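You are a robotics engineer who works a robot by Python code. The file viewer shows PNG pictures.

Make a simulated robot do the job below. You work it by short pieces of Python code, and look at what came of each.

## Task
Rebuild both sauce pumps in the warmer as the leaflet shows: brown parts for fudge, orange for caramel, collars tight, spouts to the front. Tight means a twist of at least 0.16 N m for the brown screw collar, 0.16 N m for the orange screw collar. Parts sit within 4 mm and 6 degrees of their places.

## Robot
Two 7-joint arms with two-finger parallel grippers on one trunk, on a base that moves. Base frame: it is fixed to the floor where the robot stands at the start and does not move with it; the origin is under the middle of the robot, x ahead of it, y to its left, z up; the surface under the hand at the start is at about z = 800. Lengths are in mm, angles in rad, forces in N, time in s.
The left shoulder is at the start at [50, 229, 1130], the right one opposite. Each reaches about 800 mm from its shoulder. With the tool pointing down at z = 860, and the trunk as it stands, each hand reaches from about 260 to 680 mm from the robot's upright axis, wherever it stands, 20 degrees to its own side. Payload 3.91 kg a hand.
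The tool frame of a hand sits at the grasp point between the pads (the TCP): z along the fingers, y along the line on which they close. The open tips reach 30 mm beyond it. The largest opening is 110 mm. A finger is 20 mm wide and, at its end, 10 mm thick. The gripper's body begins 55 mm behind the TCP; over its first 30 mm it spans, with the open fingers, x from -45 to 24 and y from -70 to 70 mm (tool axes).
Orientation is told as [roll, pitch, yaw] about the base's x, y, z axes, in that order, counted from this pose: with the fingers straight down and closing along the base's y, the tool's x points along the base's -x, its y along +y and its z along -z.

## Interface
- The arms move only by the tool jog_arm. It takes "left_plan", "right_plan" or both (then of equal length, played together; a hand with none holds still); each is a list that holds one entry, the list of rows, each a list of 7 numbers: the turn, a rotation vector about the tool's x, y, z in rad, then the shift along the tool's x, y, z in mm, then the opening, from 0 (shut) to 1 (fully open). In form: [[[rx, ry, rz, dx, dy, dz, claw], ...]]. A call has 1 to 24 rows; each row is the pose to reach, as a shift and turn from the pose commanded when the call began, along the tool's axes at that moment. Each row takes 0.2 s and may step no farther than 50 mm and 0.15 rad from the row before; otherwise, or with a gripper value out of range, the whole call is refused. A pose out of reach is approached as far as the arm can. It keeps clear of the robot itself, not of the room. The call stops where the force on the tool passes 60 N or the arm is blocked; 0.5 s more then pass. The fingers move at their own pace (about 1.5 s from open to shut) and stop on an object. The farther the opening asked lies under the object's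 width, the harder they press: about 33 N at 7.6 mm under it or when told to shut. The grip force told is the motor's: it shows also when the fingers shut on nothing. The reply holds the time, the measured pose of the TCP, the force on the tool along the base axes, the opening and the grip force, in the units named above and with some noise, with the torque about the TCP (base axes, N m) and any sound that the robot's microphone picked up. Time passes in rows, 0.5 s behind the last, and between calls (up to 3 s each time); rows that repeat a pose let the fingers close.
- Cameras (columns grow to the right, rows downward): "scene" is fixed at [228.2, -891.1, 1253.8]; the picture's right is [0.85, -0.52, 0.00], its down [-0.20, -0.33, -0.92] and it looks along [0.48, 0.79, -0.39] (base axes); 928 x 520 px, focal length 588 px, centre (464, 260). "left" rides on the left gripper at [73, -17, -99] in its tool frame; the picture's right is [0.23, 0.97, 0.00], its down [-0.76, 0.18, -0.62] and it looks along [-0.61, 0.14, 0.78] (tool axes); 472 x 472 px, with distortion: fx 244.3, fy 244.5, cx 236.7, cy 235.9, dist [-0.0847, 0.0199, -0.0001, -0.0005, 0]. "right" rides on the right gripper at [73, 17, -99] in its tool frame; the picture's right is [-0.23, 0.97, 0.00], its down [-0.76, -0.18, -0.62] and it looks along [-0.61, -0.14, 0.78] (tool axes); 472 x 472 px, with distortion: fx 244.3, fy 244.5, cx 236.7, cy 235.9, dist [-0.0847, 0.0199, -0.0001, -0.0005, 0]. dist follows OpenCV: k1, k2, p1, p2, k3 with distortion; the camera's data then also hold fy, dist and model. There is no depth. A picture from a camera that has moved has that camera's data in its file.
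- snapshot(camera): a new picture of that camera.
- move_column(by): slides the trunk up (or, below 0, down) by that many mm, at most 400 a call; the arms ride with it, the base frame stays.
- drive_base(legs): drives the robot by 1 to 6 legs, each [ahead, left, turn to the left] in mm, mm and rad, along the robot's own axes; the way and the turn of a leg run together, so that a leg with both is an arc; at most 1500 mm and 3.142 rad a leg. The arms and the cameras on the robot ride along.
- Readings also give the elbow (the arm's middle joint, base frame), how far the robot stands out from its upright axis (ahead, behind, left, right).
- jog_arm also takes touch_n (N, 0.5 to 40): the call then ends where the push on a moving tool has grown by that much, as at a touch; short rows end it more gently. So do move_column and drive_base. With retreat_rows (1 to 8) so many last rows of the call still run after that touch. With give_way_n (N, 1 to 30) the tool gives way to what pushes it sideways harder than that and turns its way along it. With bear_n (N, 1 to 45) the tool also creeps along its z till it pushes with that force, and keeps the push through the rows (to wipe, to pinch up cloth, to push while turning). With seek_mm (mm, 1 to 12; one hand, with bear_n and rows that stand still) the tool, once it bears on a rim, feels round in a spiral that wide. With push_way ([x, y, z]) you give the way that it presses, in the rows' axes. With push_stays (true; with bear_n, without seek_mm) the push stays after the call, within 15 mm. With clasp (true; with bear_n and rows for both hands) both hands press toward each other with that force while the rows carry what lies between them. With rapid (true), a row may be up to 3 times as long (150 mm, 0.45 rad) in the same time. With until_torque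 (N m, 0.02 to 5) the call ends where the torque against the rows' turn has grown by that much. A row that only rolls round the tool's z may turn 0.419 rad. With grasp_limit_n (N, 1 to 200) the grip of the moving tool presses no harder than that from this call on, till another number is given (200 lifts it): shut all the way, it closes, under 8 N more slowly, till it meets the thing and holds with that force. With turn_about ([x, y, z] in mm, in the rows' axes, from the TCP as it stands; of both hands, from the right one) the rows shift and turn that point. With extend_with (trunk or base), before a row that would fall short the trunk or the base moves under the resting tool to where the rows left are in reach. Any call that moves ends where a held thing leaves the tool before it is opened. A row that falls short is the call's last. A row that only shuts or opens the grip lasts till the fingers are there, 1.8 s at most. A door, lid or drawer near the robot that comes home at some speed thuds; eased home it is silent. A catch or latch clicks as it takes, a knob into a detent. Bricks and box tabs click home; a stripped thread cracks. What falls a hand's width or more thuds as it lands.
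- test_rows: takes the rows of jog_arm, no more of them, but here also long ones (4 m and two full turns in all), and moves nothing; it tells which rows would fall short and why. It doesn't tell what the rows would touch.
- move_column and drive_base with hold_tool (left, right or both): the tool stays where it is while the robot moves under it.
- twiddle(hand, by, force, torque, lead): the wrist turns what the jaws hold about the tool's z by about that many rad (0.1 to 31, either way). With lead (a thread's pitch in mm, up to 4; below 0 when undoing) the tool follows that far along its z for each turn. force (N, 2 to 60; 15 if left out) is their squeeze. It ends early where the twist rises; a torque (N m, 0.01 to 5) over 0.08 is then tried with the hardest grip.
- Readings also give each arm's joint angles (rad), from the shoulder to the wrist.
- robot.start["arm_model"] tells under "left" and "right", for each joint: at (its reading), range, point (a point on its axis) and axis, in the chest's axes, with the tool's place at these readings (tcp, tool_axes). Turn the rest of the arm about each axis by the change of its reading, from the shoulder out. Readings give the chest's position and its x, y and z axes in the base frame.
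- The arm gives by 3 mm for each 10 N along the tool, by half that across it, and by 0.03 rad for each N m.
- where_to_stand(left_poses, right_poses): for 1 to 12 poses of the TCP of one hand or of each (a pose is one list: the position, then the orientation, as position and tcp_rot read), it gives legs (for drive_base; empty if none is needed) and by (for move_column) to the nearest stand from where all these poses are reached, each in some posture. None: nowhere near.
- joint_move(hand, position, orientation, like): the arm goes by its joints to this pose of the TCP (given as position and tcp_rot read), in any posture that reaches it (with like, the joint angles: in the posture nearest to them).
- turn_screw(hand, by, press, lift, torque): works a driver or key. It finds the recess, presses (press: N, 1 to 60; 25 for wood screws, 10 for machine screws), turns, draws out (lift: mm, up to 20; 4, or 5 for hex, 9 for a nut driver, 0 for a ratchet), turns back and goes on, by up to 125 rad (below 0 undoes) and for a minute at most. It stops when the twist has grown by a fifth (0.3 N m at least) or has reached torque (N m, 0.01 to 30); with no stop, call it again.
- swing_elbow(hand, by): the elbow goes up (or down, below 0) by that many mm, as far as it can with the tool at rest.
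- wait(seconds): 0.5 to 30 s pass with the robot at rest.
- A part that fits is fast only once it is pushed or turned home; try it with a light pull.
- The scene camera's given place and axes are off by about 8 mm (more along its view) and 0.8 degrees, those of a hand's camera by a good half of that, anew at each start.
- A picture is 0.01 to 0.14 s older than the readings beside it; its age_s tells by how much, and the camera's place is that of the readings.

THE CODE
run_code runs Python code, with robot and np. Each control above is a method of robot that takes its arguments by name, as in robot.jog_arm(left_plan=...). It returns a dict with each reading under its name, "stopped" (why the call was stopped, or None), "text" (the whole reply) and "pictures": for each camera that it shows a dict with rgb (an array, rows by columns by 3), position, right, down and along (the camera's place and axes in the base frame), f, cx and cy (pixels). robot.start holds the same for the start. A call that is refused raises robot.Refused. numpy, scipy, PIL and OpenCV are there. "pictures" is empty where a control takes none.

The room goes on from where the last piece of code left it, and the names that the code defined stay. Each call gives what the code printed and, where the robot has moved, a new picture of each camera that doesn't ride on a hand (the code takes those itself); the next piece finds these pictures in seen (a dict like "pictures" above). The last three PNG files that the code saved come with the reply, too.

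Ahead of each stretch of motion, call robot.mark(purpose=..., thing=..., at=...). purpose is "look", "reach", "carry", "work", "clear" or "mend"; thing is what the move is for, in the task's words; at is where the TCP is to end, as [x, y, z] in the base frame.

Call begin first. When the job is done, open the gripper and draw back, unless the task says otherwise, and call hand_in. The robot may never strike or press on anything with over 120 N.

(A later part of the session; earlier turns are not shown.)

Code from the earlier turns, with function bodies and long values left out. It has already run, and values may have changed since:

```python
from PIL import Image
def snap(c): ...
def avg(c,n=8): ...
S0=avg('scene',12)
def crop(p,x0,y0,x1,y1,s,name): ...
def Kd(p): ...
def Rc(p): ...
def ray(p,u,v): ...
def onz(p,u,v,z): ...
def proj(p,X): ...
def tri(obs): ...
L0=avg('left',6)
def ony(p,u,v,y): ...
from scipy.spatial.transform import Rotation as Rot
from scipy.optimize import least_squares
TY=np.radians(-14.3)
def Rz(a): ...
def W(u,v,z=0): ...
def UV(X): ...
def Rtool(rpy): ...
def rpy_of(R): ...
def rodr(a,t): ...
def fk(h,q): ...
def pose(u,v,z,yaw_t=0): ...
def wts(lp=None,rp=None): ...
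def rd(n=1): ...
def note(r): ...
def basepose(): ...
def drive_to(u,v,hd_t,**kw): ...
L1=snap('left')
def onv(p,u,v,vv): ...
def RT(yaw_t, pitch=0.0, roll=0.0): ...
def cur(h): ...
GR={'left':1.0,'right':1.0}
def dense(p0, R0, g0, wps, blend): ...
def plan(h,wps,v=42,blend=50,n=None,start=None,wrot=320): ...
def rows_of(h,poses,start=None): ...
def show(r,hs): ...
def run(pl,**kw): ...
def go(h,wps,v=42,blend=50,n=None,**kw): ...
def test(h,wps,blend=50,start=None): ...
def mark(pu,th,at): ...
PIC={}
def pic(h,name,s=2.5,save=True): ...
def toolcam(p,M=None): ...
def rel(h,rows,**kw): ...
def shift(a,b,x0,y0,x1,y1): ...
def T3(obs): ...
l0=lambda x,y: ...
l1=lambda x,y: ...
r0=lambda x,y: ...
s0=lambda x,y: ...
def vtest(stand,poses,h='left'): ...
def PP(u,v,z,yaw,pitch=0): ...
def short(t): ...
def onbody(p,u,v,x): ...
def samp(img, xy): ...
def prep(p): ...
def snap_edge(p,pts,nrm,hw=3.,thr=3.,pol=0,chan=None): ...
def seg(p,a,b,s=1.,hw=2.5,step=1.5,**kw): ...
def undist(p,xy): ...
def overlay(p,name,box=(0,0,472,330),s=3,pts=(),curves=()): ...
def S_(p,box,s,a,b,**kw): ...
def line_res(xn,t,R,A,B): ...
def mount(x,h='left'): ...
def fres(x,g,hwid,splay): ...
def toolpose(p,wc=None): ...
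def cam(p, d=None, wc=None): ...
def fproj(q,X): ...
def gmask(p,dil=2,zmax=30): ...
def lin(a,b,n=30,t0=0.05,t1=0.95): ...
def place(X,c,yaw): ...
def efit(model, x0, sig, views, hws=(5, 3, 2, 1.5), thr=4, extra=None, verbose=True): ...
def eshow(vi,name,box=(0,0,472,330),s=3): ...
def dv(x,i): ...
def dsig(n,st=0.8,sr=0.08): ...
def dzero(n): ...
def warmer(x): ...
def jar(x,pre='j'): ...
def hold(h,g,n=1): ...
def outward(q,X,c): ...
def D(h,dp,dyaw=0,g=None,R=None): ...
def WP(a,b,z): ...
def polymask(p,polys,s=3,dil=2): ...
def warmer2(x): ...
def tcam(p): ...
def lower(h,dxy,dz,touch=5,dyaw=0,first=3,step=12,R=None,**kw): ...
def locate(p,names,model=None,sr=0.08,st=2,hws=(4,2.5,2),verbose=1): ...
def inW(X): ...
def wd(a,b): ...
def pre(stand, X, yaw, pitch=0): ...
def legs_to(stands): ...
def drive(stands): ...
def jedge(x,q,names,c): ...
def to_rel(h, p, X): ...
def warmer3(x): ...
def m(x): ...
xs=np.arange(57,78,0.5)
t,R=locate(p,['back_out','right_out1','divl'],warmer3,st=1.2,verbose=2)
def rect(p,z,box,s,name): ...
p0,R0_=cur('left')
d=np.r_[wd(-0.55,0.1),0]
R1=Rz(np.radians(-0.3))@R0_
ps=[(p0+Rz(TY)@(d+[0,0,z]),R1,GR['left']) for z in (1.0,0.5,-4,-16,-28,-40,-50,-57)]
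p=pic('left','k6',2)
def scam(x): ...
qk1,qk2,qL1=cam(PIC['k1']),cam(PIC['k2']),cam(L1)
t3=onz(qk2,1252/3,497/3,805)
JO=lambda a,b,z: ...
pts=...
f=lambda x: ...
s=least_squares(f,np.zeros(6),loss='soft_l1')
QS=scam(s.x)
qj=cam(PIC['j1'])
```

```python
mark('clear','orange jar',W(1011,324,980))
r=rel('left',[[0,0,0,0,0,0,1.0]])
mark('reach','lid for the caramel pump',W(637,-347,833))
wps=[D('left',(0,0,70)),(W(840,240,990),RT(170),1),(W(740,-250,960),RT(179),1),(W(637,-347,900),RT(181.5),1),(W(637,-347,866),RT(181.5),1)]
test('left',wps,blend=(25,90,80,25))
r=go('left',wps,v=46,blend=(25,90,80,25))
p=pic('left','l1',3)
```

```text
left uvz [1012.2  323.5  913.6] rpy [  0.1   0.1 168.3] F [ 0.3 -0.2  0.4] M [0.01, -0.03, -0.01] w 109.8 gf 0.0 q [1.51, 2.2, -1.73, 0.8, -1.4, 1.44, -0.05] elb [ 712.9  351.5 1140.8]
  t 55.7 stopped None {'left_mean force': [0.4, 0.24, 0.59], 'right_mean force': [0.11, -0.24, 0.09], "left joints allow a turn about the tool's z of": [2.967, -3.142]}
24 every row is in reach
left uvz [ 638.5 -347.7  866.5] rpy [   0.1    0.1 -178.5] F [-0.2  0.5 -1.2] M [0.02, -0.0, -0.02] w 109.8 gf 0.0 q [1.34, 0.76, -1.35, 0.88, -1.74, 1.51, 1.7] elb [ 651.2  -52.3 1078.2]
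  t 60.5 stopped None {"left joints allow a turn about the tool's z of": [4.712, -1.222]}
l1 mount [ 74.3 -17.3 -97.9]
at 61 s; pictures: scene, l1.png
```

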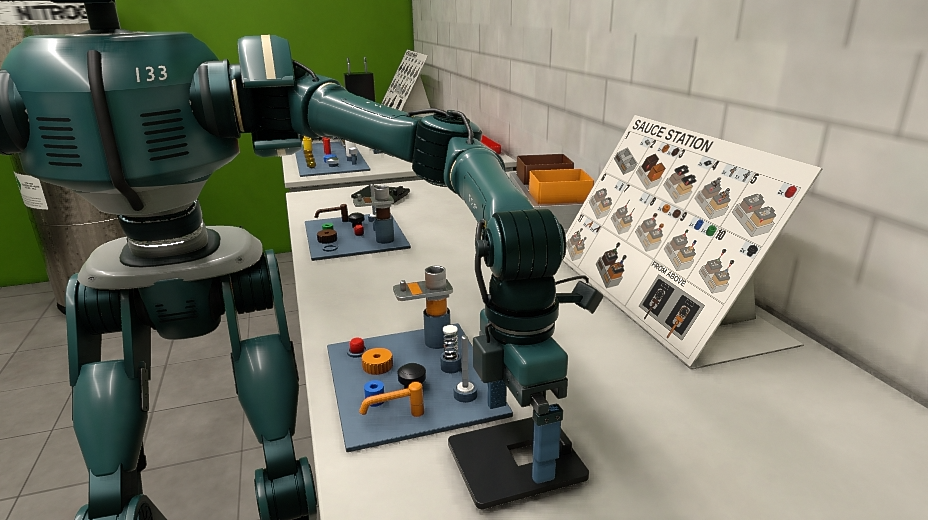

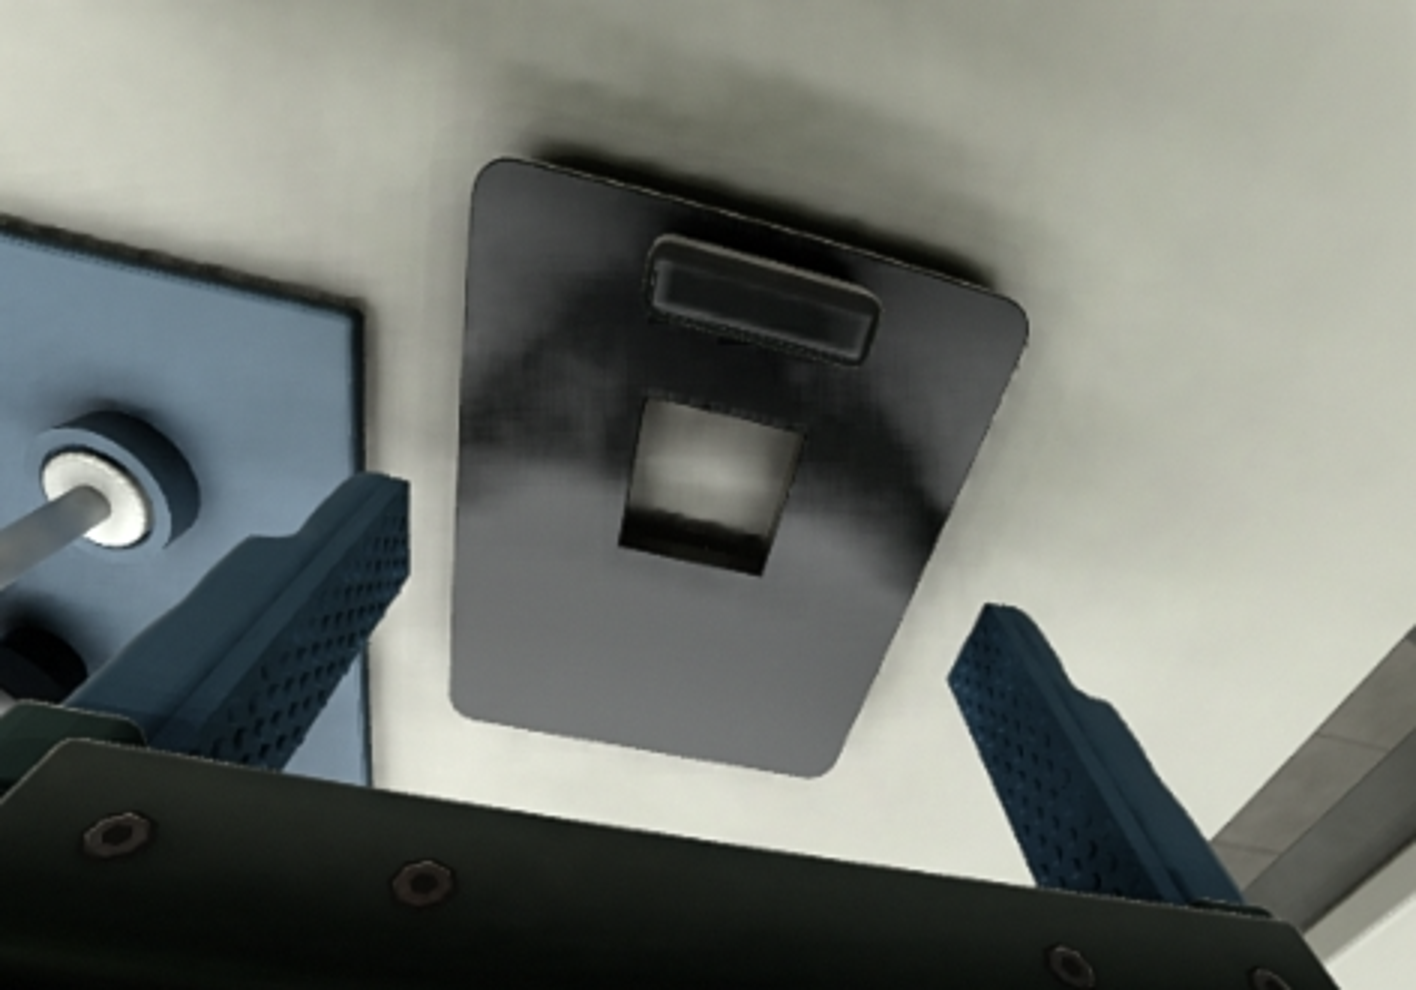

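```python
def lid(x,pre=''):
    a=x['ll']/2;b=x['lw']/2;c=7;h=x['hs']/2;o=x['ho']
    E={'+x':lin((a,-b+c,0),(a,b-c,0)),'-x':lin((-a,-b+c,0),(-a,b-c,0)),'+y':lin((-a+c,b,0),(a-c,b,0)),'-y':lin((-a+c,-b,0),(a-c,-b,0)),
       'h+x':lin((o+h,-h,0),(o+h,h,0),16,.1,.9),'h-x':lin((o-h,-h,0),(o-h,h,0),16,.1,.9),'h+y':lin((o-h,h,0),(o+h,h,0),16,.1,.9),'h-y':lin((o-h,-h,0),(o+h,-h,0),16,.1,.9)}
    R=Rot.from_euler('xy',[x.get(pre+'lr',0),x.get(pre+'lp',0)],degrees=True).as_matrix()
    return {k:place(v@R.T,(x[pre+'lu'],x[pre+'lv'],x[pre+'lz']),x[pre+'lyaw']) for k,v in E.items()}
def ledge(x,q,names,pre='',sgn=None):
    E=lid(x,pre);c=(x[pre+'lu'],x[pre+'lv'],x[pre+'lz']);out={}
    for k in names:
        if k[0]=='h': out[k]=E[k]
        else: out[k]=(E[k],dict(pol=outward(q,E[k],c)*(sgn or {}).get(k,1)))
    return out
V=[PIC['l1'],PIC['k1'],PIC['k2']]
def m(x):
    qs=[cam(v,dv(x,i)) for i,v in enumerate(V)]
    return [(qs[0],ledge(x,qs[0],['+x','-x','+y','-y','h-x','h+y','h-y','h+x']))]+[(q,ledge(x,q,['+y','+x'],sgn={'+x':-1})) for q in qs[1:]]
q=cam(V[0]);print([onz(q,u/3,v/3,815) for u,v in [(476,150),(1042,308),(822,784),(450,712)]])
x0=dict(lu=637,lv=-347,lz=815,lyaw=1,ll=124,lw=104,hs=33,ho=12,**dzero(3))
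x=efit(m,x0,dict(lu=5,lv=5,lz=5,lyaw=3,ll=4,lw=4,hs=3,ho=3,**dsig(3,0.7)),V,hws=(7,4,2.5,2),verbose=2)
eshow(0,'a.png',(100,20,380,290),4);eshow(2,'b.png',(372,0,472,200),5)
```

```text
[array([ 698.7, -293.9,  815. ]), array([ 700.8, -397.1,  815. ]), array([ 576.2, -398.1,  815. ]), array([ 577., -296.,  815.])]
lu=638.27(1.04)  lv=-346.50(0.58)  lz=815.78(1.16)  lyaw=0.97(0.09)  ll=122.63(1.07)  lw=103.08(0.89)  hs=32.61(0.30)  ho=11.74(0.14)  d0x=-0.12(0.61)  d0y=-0.15(0.50)  d0z=0.04(0.68)  d0a=-0.02(0.07)  d0b=0.01(0.08)  d0c=-0.01(0.07)  d1x=0.15(0.56)  d1y=0.08(0.51)  d1z=-0.10(0.65)  d1a=0.01(0.08)  d1b=-0.01(0.08)  d1c=0.00(0.07)  d2x=-0.05(0.60)  d2y=0.06(0.47)  d2z=0.04(0.64)  d2a=0.01(0.08)  d2b=0.00(0.08)  d2c=0.00(0.07)
0+x:n29,+0.00,0.16  0-x:n30,-0.00,0.14  0+y:n30,+0.00,0.19  0-y:n30,+0.02,0.12  0h-x:n16,+0.05,0.13  0h+y:n16,-0.32,0.46  0h-y:n16,-0.11,0.48  0h+x:n16,-0.05,0.16  1+y:n22,+0.00,0.16  1+x:n14,-0.05,0.20  2+y:n18,-0.02,0.14  2+x:n16,-0.07,0.12
at 61 s; pictures: a.png, b.png
```

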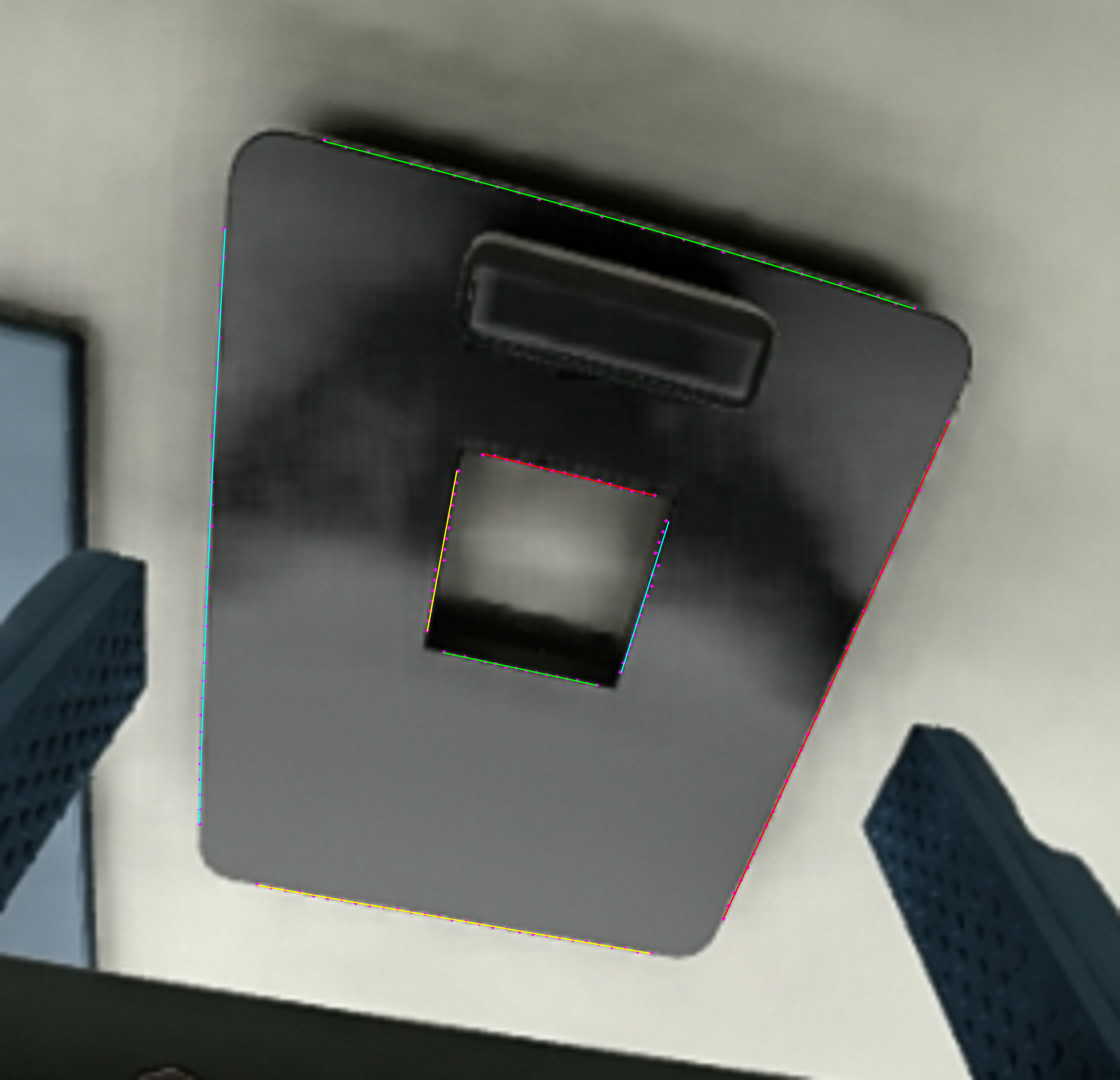

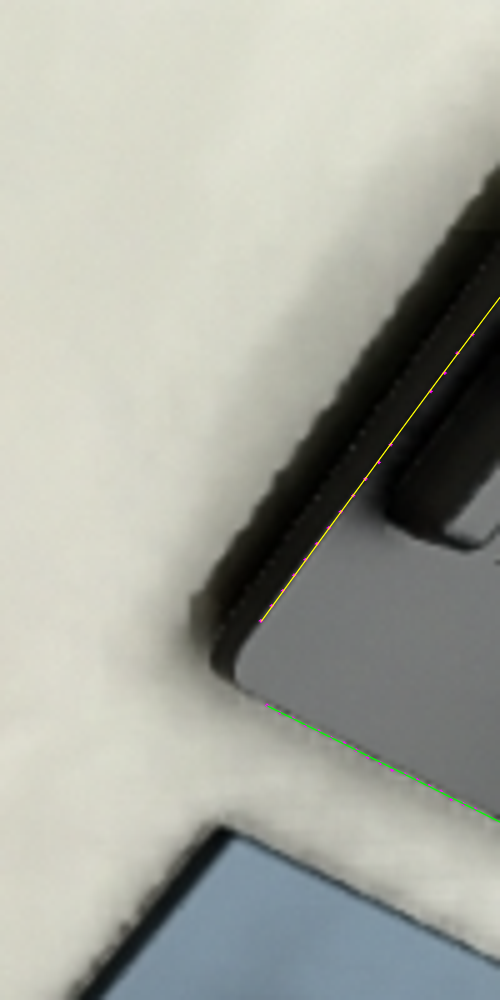

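```python
XL=dict(x,ll=124,lw=104,hs=33,ho=12)
p=PIC['l1'];V=[p]
def m(x):
    q=cam(p); return [(q,ledge(x,q,['+x','-x','+y','-y','h-x','h+x']))]
XL=efit(m,XL,dict(lu=5,lv=5,lz=5,lyaw=3),V,hws=(3,2),verbose=1)
tg=to_rel('left',p,(XL['lu']+1.5,XL['lv'],XL['lz']+19.5));RR=RT(XL['lyaw']+180)
mark('reach','lid for the caramel pump',tg)
ps=plan('left',[(tg+[0,0,25],RR,1.0),(tg,RR,1.0)],v=13,blend=4)
r=run({'left':ps+[(tg,RR,0.8)]})
p=pic('left','l2',3)
```

```text
lu=637.64(0.04)  lv=-346.46(0.05)  lz=814.29(0.09)  lyaw=1.00(0.07)
n 152 med|r| 0.11
left uvz [ 639.  -345.6  835.2] rpy [  -0.1   -0.3 -178.9] F [0.5 0.  0.2] M [0.01, 0.0, 0.03] w 102.6 gf 32.6 q [1.28, 0.74, -1.35, 0.85, -1.74, 1.45, 1.68] elb [ 648.3  -47.4 1063. ]
  t 62.3 stopped None {"left joints allow a turn about the tool's z of": [4.538, -1.222]}
l2 mount [ 73.3 -15.7 -97.6]
at 62 s; pictures: scene, l2.png
```

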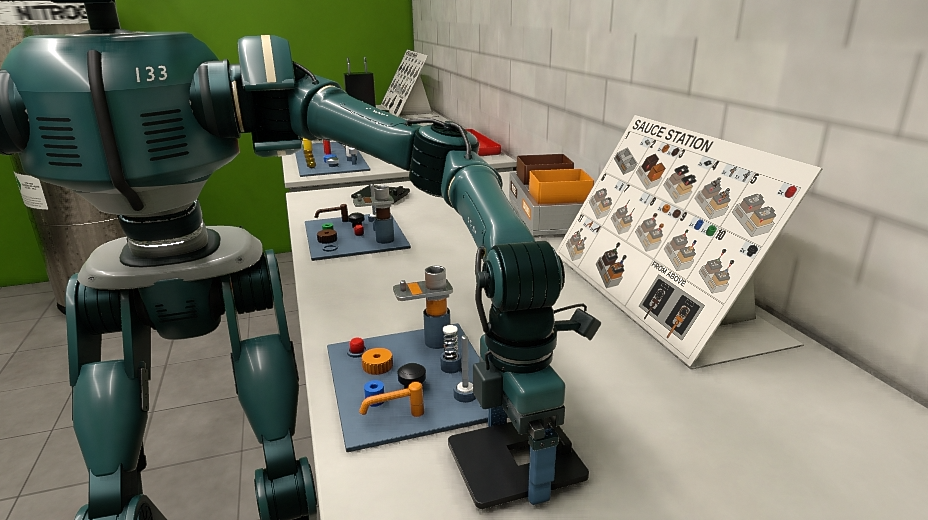

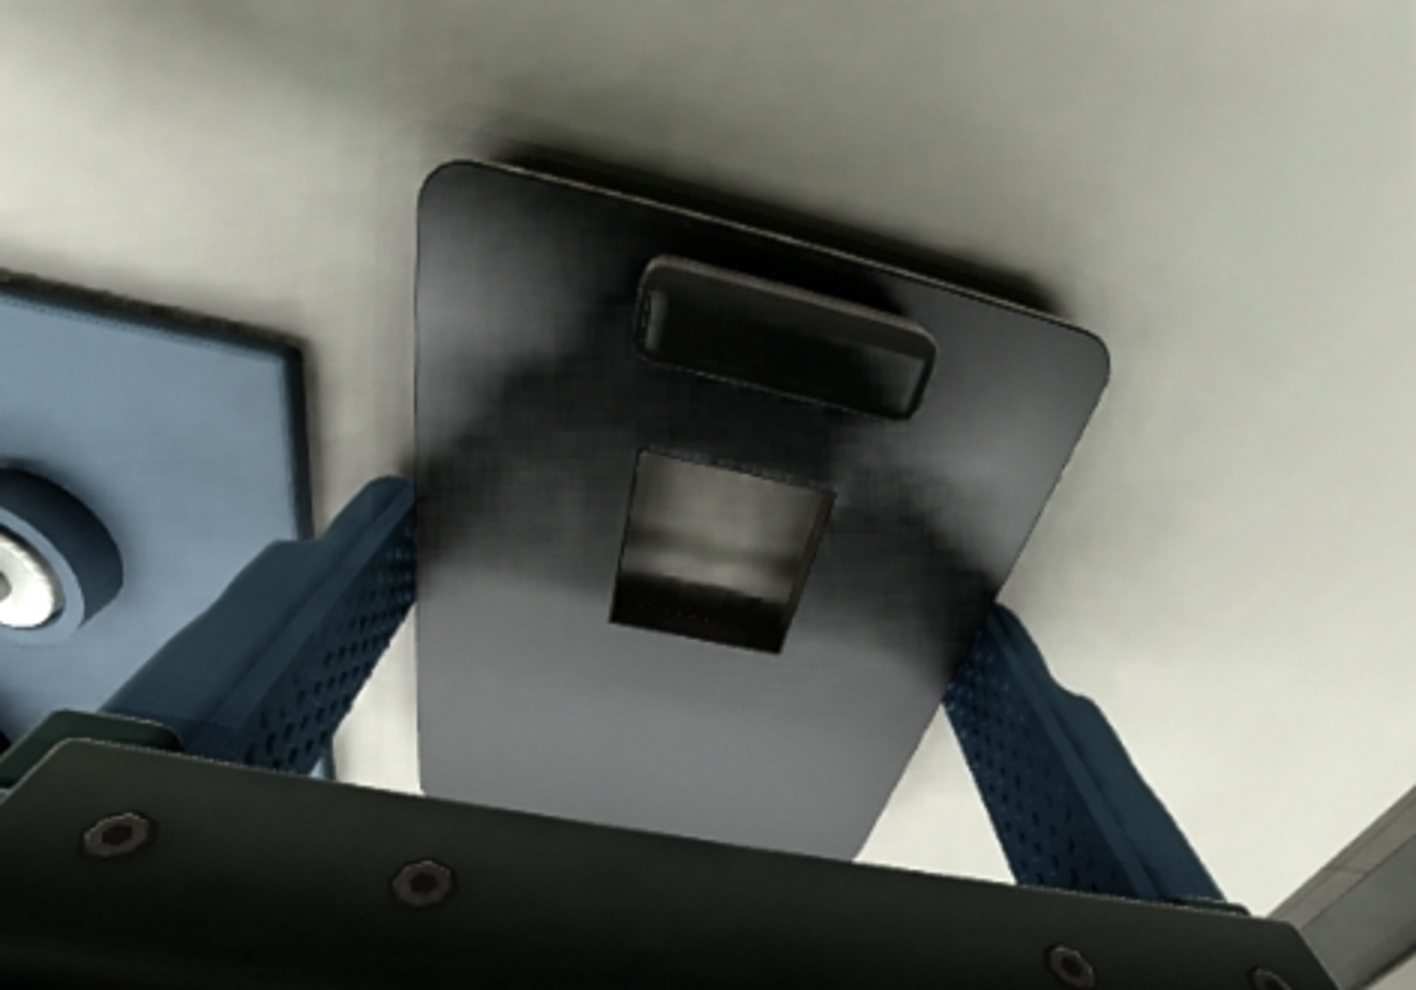

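```python
cT=WP(1.5,-75,0)
mark('carry','lid for the caramel pump',W(cT[0],cT[1],942))
wps=[D('left',(5,0,55)),(W(760,-270,960),RT(179),None),(W(840,240,990),RT(170),None),(W(cT[0],cT[1],980),RT(168.8),None),(W(cT[0],cT[1],958),RT(168.8),None)]
test('left',wps,blend=(35,80,90,15))
r=go('left',wps,v=46,blend=(35,80,90,15))
p=pic('left','l3',3)
```

```text
24 every row is in reach
left uvz [1010.6  325.   958.6] rpy [ -0.2   0.1 168.7] F [ 0.6  0.2 -1.5] M [0.01, 0.01, -0.02] w 102.6 gf 33.3 q [1.5, 2.21, -1.52, 0.82, -1.53, 1.59, -0.03] elb [ 711.9  352.8 1143.1]
  t 67.1 stopped None {"left joints allow a turn about the tool's z of": [2.967, -2.967]}
l3 mount [ 73.6 -16.1 -98.3]
at 67 s; pictures: scene, l3.png
```

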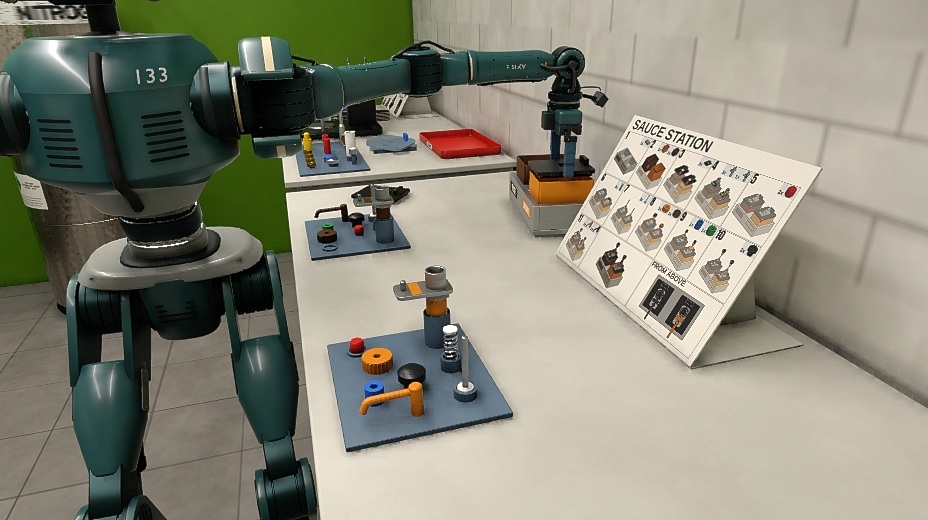

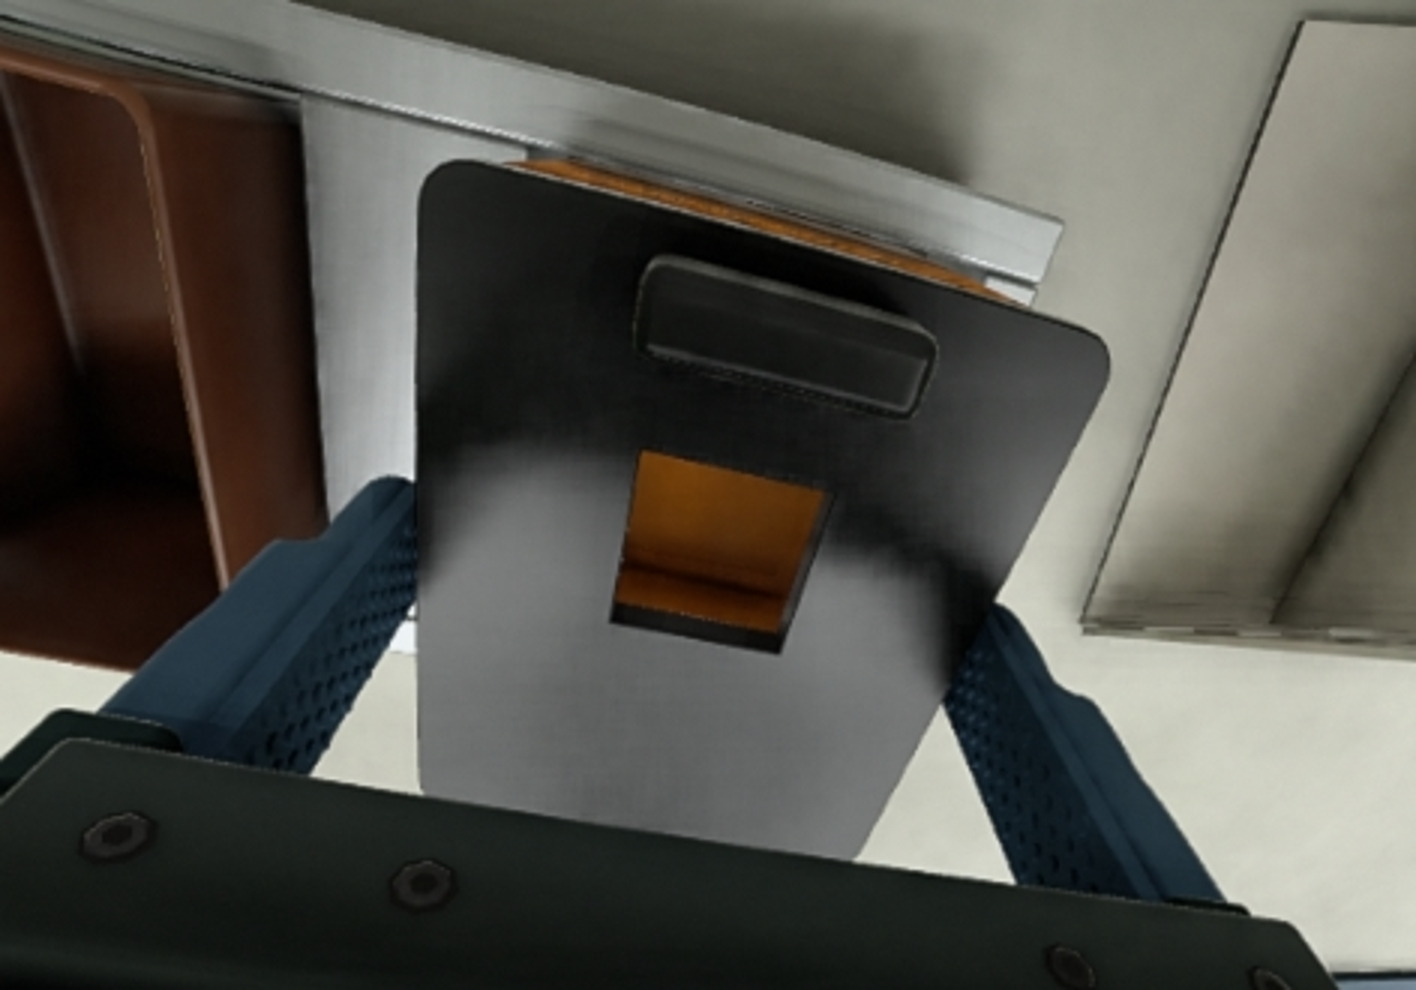

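```python
p=PIC['l3'];p['mask']=polymask(p,[[(415,190),(450,157),(530,157),(985,283),(1112,350),(855,862),(420,795)]],dil=1)
t,R=locate(p,['back_out','right_out1','divl'],warmer3,st=1.2,verbose=2)
V=[dict(p,mask=gmask(p))]
def m(x):
    q=tcam(p); E=ledge(x,q,['+x','+y','-y','h-x','h+x']); return [(q,E)]
xl=efit(m,dict(XL,lu=1.5,lv=0,lz=-20,lyaw=180,lp=0),dict(lu=3,lv=1,lyaw=1,lz=3,lp=0.5),V,hws=(3,2),verbose=2)
eshow(0,'b.png')
def t2w(t,R,X): return inW(t+R@(np.array(X)*[-1,1,-1]))
print(inW(t),'lid centre',t2w(t,R,(xl['lu'],xl['lv'],xl['lz'])),np.degrees(rpy_of(R)))
for nm,z in (('k6',46.5),):
    p6=PIC[nm];p6['mask']=PIC['k4']['mask'];t6,R6=locate(p6,['back_out','right_out1','divl'],warmer3,st=1.2,verbose=1);print('jar',inW(t6+R6@[-0.8,0,0]),np.degrees(rpy_of(R6)))
Image.fromarray(np.vstack([rect(PIC[n],z,(48,80,-70,70),10,'') for n,z in (('k6',46.5),('l3',t[2]-868.6))])).save('a.png')
```

```text
d0x=-1.53(0.19)  d0y=0.44(0.20)  d0z=0.82(0.19)  d0a=0.00(0.08)  d0b=0.01(0.08)  d0c=-0.02(0.07)
0back_out:n6,+0.00,0.80  0right_out1:n10,-0.06,0.16  0divl:n23,-0.02,0.14
lu=1.01(0.04)  lv=0.07(0.05)  lz=-19.79(0.09)  lyaw=179.87(0.06)  lp=-0.10(0.16)
0+x:n29,-0.08,0.22  0+y:n20,-0.09,0.17  0-y:n21,+0.12,0.13  0h-x:n16,+0.15,0.11  0h+x:n16,+0.10,0.13
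[ -1.4 -74.7 959.1] lid centre [ -2.4 -74.8 939.3] [ -0.1   0.  168.8]
d0x=-0.83(0.08)  d0y=0.29(0.15)  d0z=0.70(0.13)  d0a=0.00(0.08)  d0b=0.00(0.08)  d0c=0.02(0.04)
n 61 med|r| 0.1
jar [ -1.  -74.5 915.7] [  0.1   0.1 168.4]
at 67 s; pictures: b.png, a.png
```

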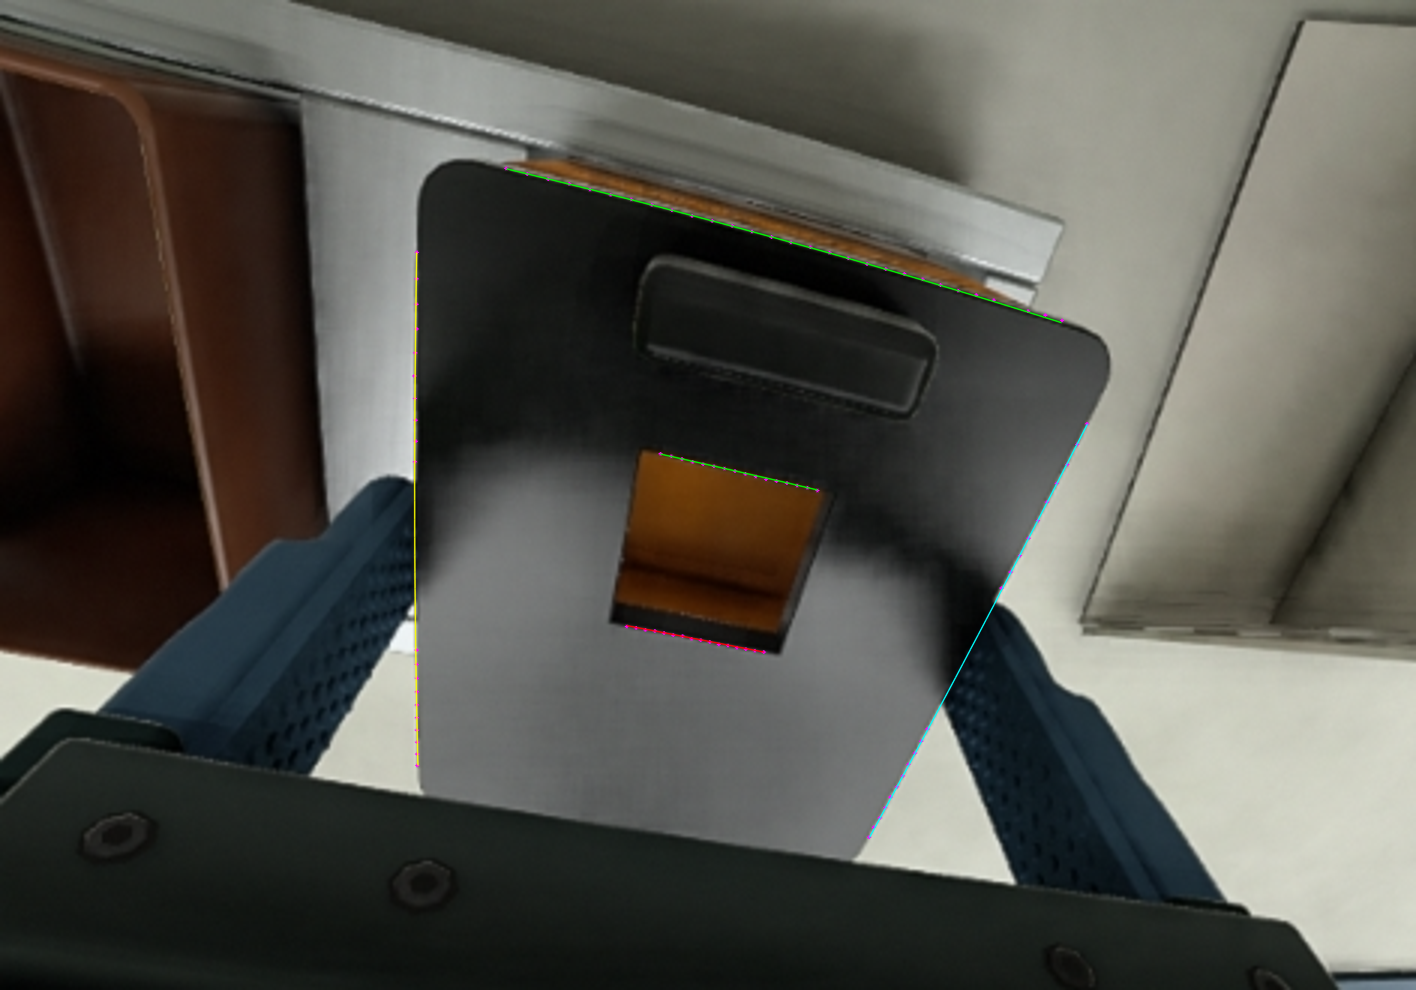

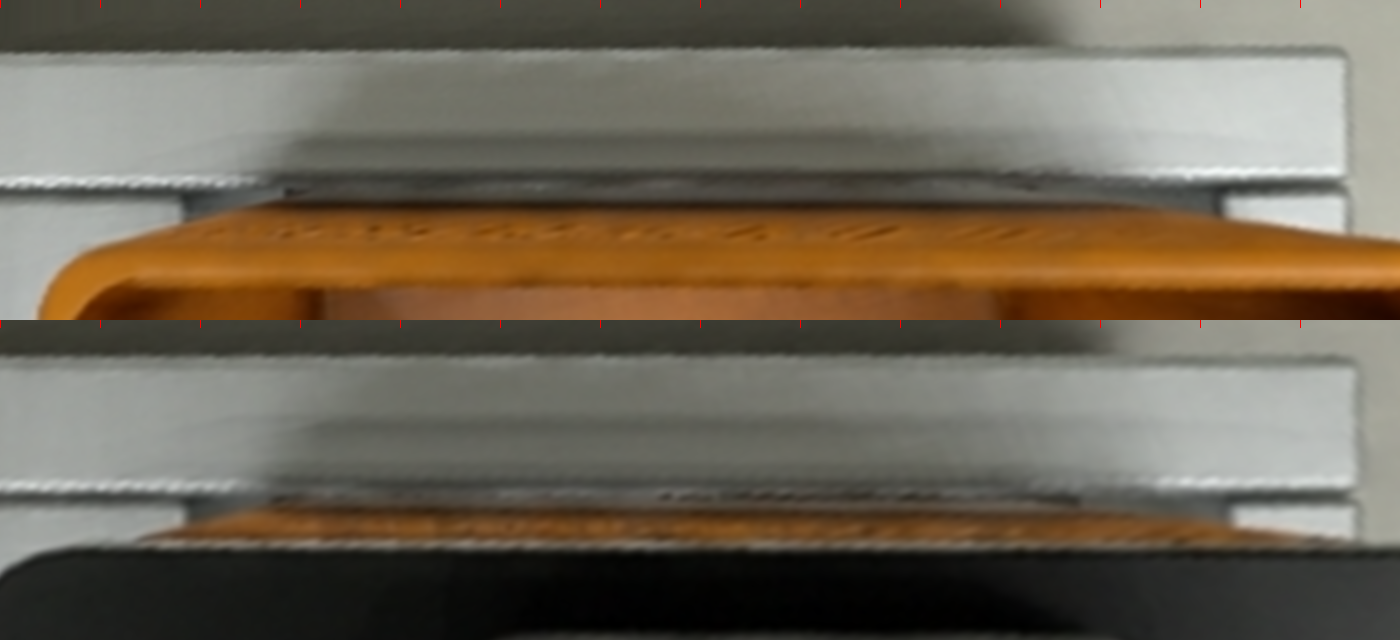

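```python
r=lower('left',wd(2.0,-0.2),22,touch=5,dyaw=-0.1,first=3,step=10)
p=pic('left','l4',2)
```

```text
left uvz [1013.4  324.   951.9] rpy [ -0.2   0.1 168.7] F [ 0.3 -0.7 -1.8] M [-0.04, -0.01, -0.02] w 102.6 gf 32.9 q [1.51, 2.2, -1.55, 0.79, -1.53, 1.57, -0.04] elb [ 715.3  352.3 1138.9]
  t 68.4 stopped stopped in row 3 (left hand): the force on the tool changed by as much as was asked; the commanded pose now lies on the row's line, as far along as the tool got {"left joints allow a turn about the tool's z of": [2.967, -2.967], 'stopped in row 3 (left hand)': "the force on the tool changed by as much as was asked; the commanded pose now lies on the row's line, as far along as the tool got"}
l4 mount [ 73.3 -17.1 -97.2]
at 68 s; pictures: scene, l4.png
```

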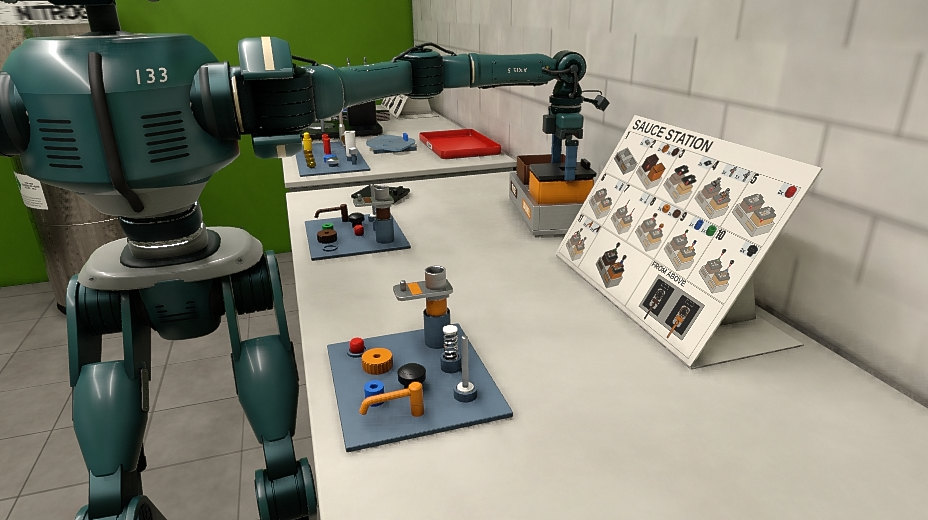

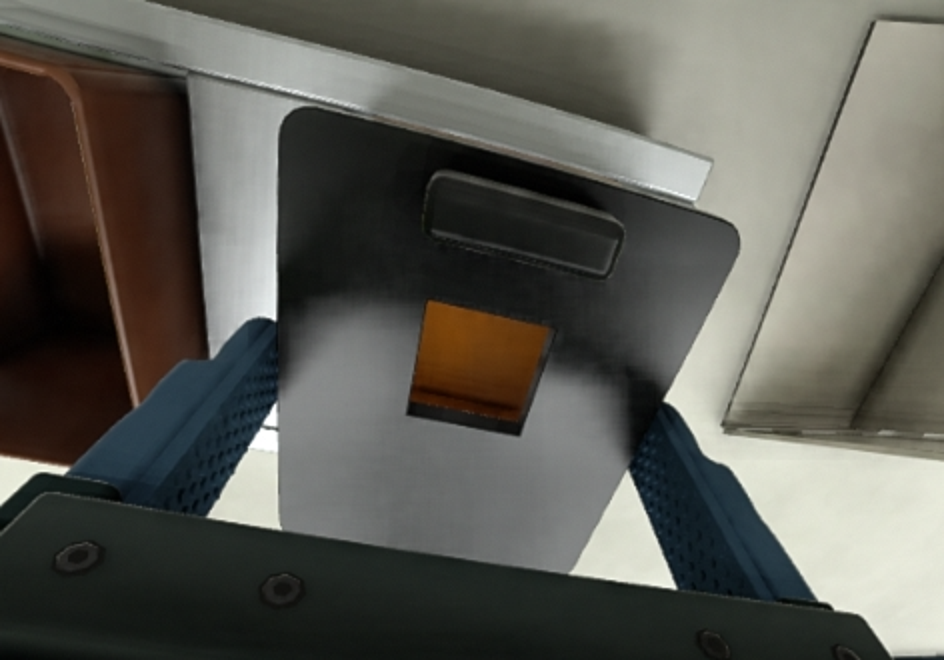

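```python
p=PIC['l4'];p['mask']=PIC['l3']['mask']
t,R=locate(p,['back_out','right_out1','divl'],warmer3,st=1.2,verbose=2)
V=[dict(p,mask=gmask(p))]
def m(x):
    q=tcam(p); E=ledge(x,q,['+x','+y','-y','h-x','h+x']); return [(q,E)]
xl2=efit(m,dict(xl,lp=0),dict(lu=1,lv=1,lyaw=1,lz=1,lp=3),V,hws=(4,3,2),verbose=2)
print(inW(t),'lid centre',t2w(t,R,(xl2['lu'],xl2['lv'],xl2['lz'])),np.degrees(rpy_of(R)))
Image.fromarray(np.vstack([rect(PIC[n],z,(48,80,-70,70),10,'') for n,z in (('l3',90.5),('l4',t[2]-868.6))])).save('a.png')
S4=snap('scene');crop(S4,505,135,615,215,12,'b.png')
```

```text
d0x=-1.44(0.14)  d0y=-0.46(0.19)  d0z=0.13(0.17)  d0a=-0.01(0.08)  d0b=0.01(0.08)  d0c=0.02(0.05)
0back_out:n9,-0.05,0.09  0right_out1:n10,-0.02,0.10  0divl:n22,-0.02,0.16
lu=0.98(0.04)  lv=0.08(0.05)  lz=-19.77(0.09)  lyaw=179.88(0.06)  lp=-0.09(0.17)
0+x:n30,-0.11,0.19  0+y:n20,-0.11,0.20  0-y:n21,+0.14,0.13  0h-x:n16,+0.18,0.10  0h+x:n16,+0.13,0.15
[  1.7 -75.3 951.1] lid centre [  0.7 -75.4 931.3] [ -0.2   0.1 168.7]
at 68 s; pictures: a.png, b.png
```

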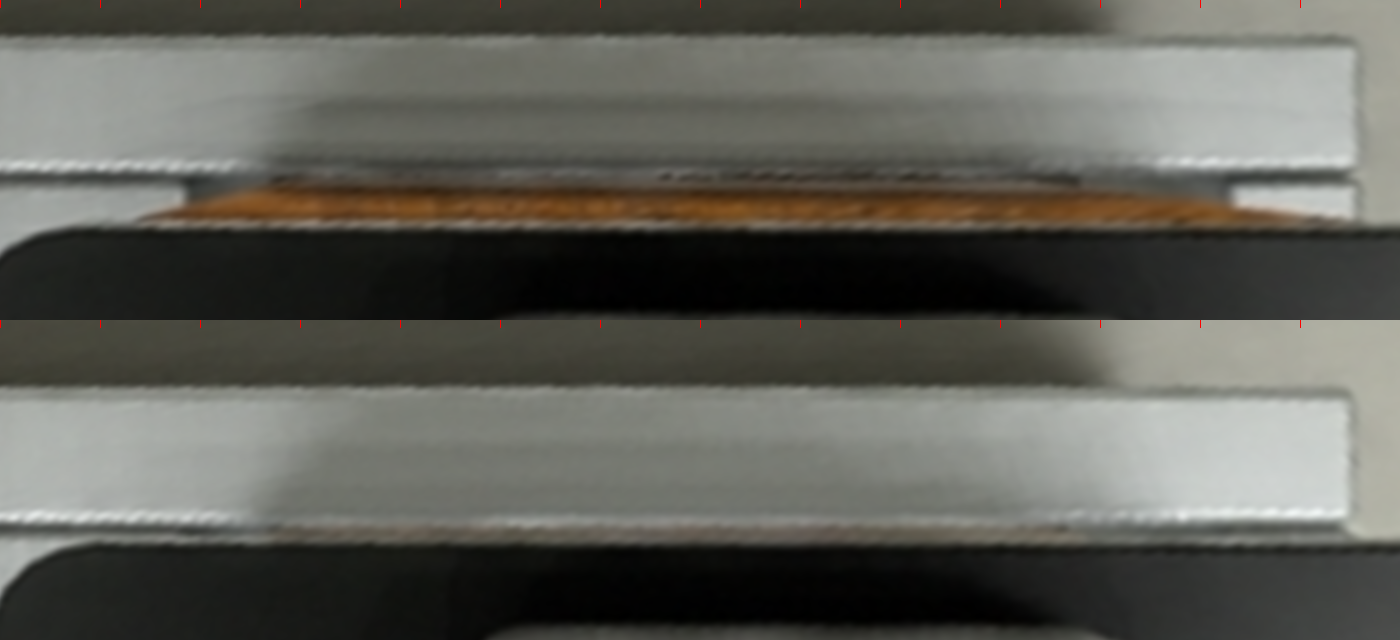

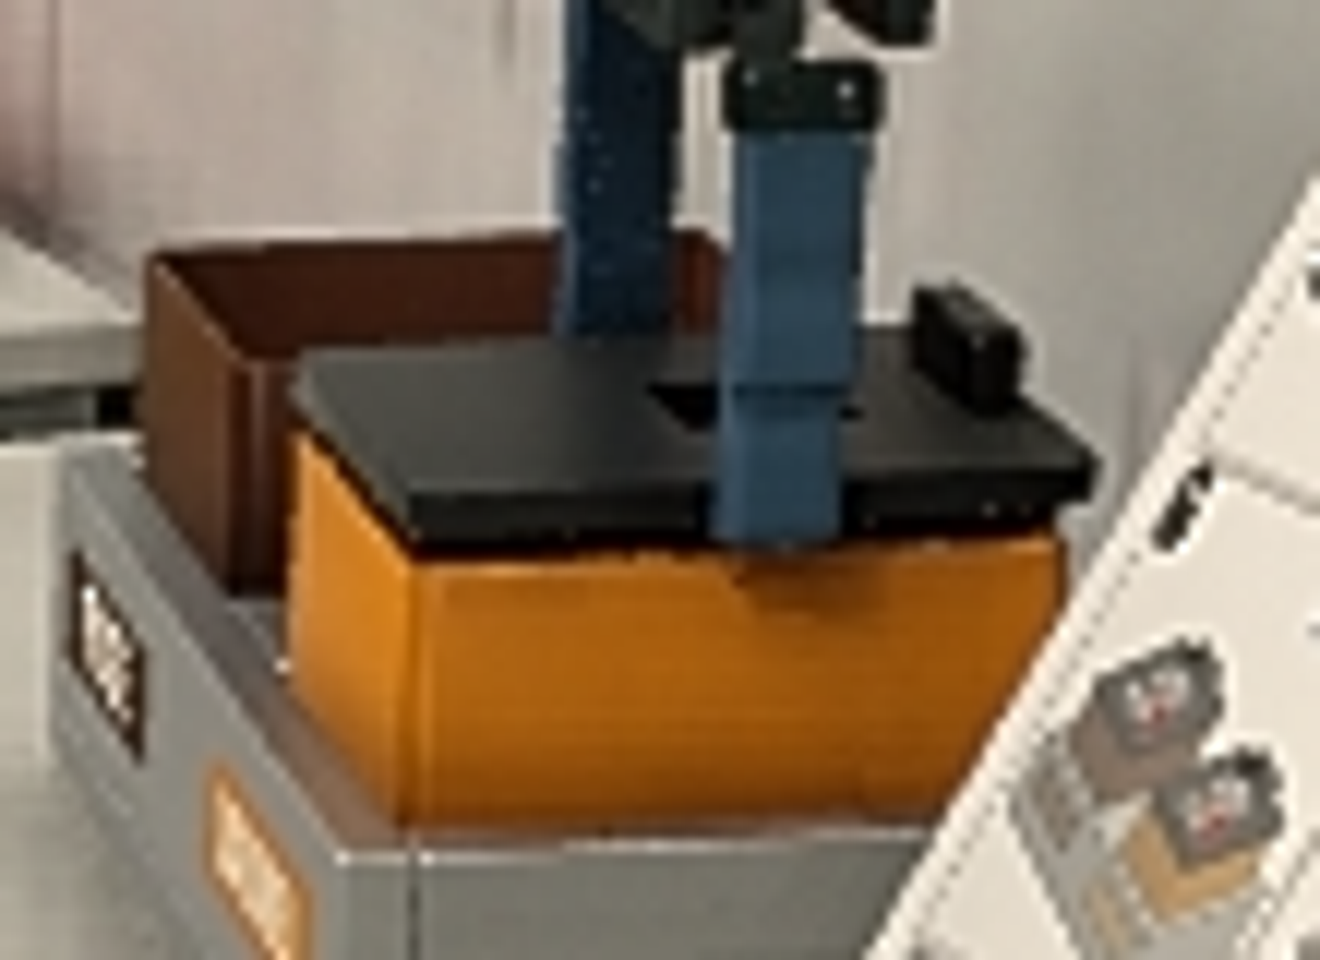

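```python
def seek(h,dxy=(0,0),n=8,mm=2,dyaw=0,dz=0,**kw):
    p,R0=cur(h);R1=Rz(np.radians(dyaw))@R0
    tg=p+Rz(TY)@np.array([dxy[0],dxy[1],dz]); way=R0.T@np.array([0,0,-1.])
    if way[2]<0.999: kw['push_way']=[float(a) for a in way]
    return run({h:[(tg,R1,GR[h])]*2},bear_n=n,seek_mm=mm,**kw)
try:
    r=seek('left',wd(-1.0,0.3),n=6,mm=2)
    p=pic('left','l5',2)
except robot.Refused as e: print('refused',e)
```

```text
left uvz [1012.6  326.4  943.1] rpy [ -0.1  -0.1 168.5] F [-2.2 -0.2  5.1] M [0.02, -0.1, 0.32] w 102.6 gf 33.6 q [1.48, 2.19, -1.6, 0.78, -1.47, 1.54, -0.05] elb [ 716.4  350.2 1140.8]
  t 86.2 stopped None {'left_mean force': [0.19, -0.36, 4.68], 'right_mean force': [0.02, 0.08, -0.03], "left joints allow a turn about the tool's z of": [2.967, -2.967], 'the left tool went since the first touch': [1.7, 1.0, -0.1]}
l5 mount [ 73.8 -15.9 -98.7]
at 86 s; pictures: scene, l5.png
```

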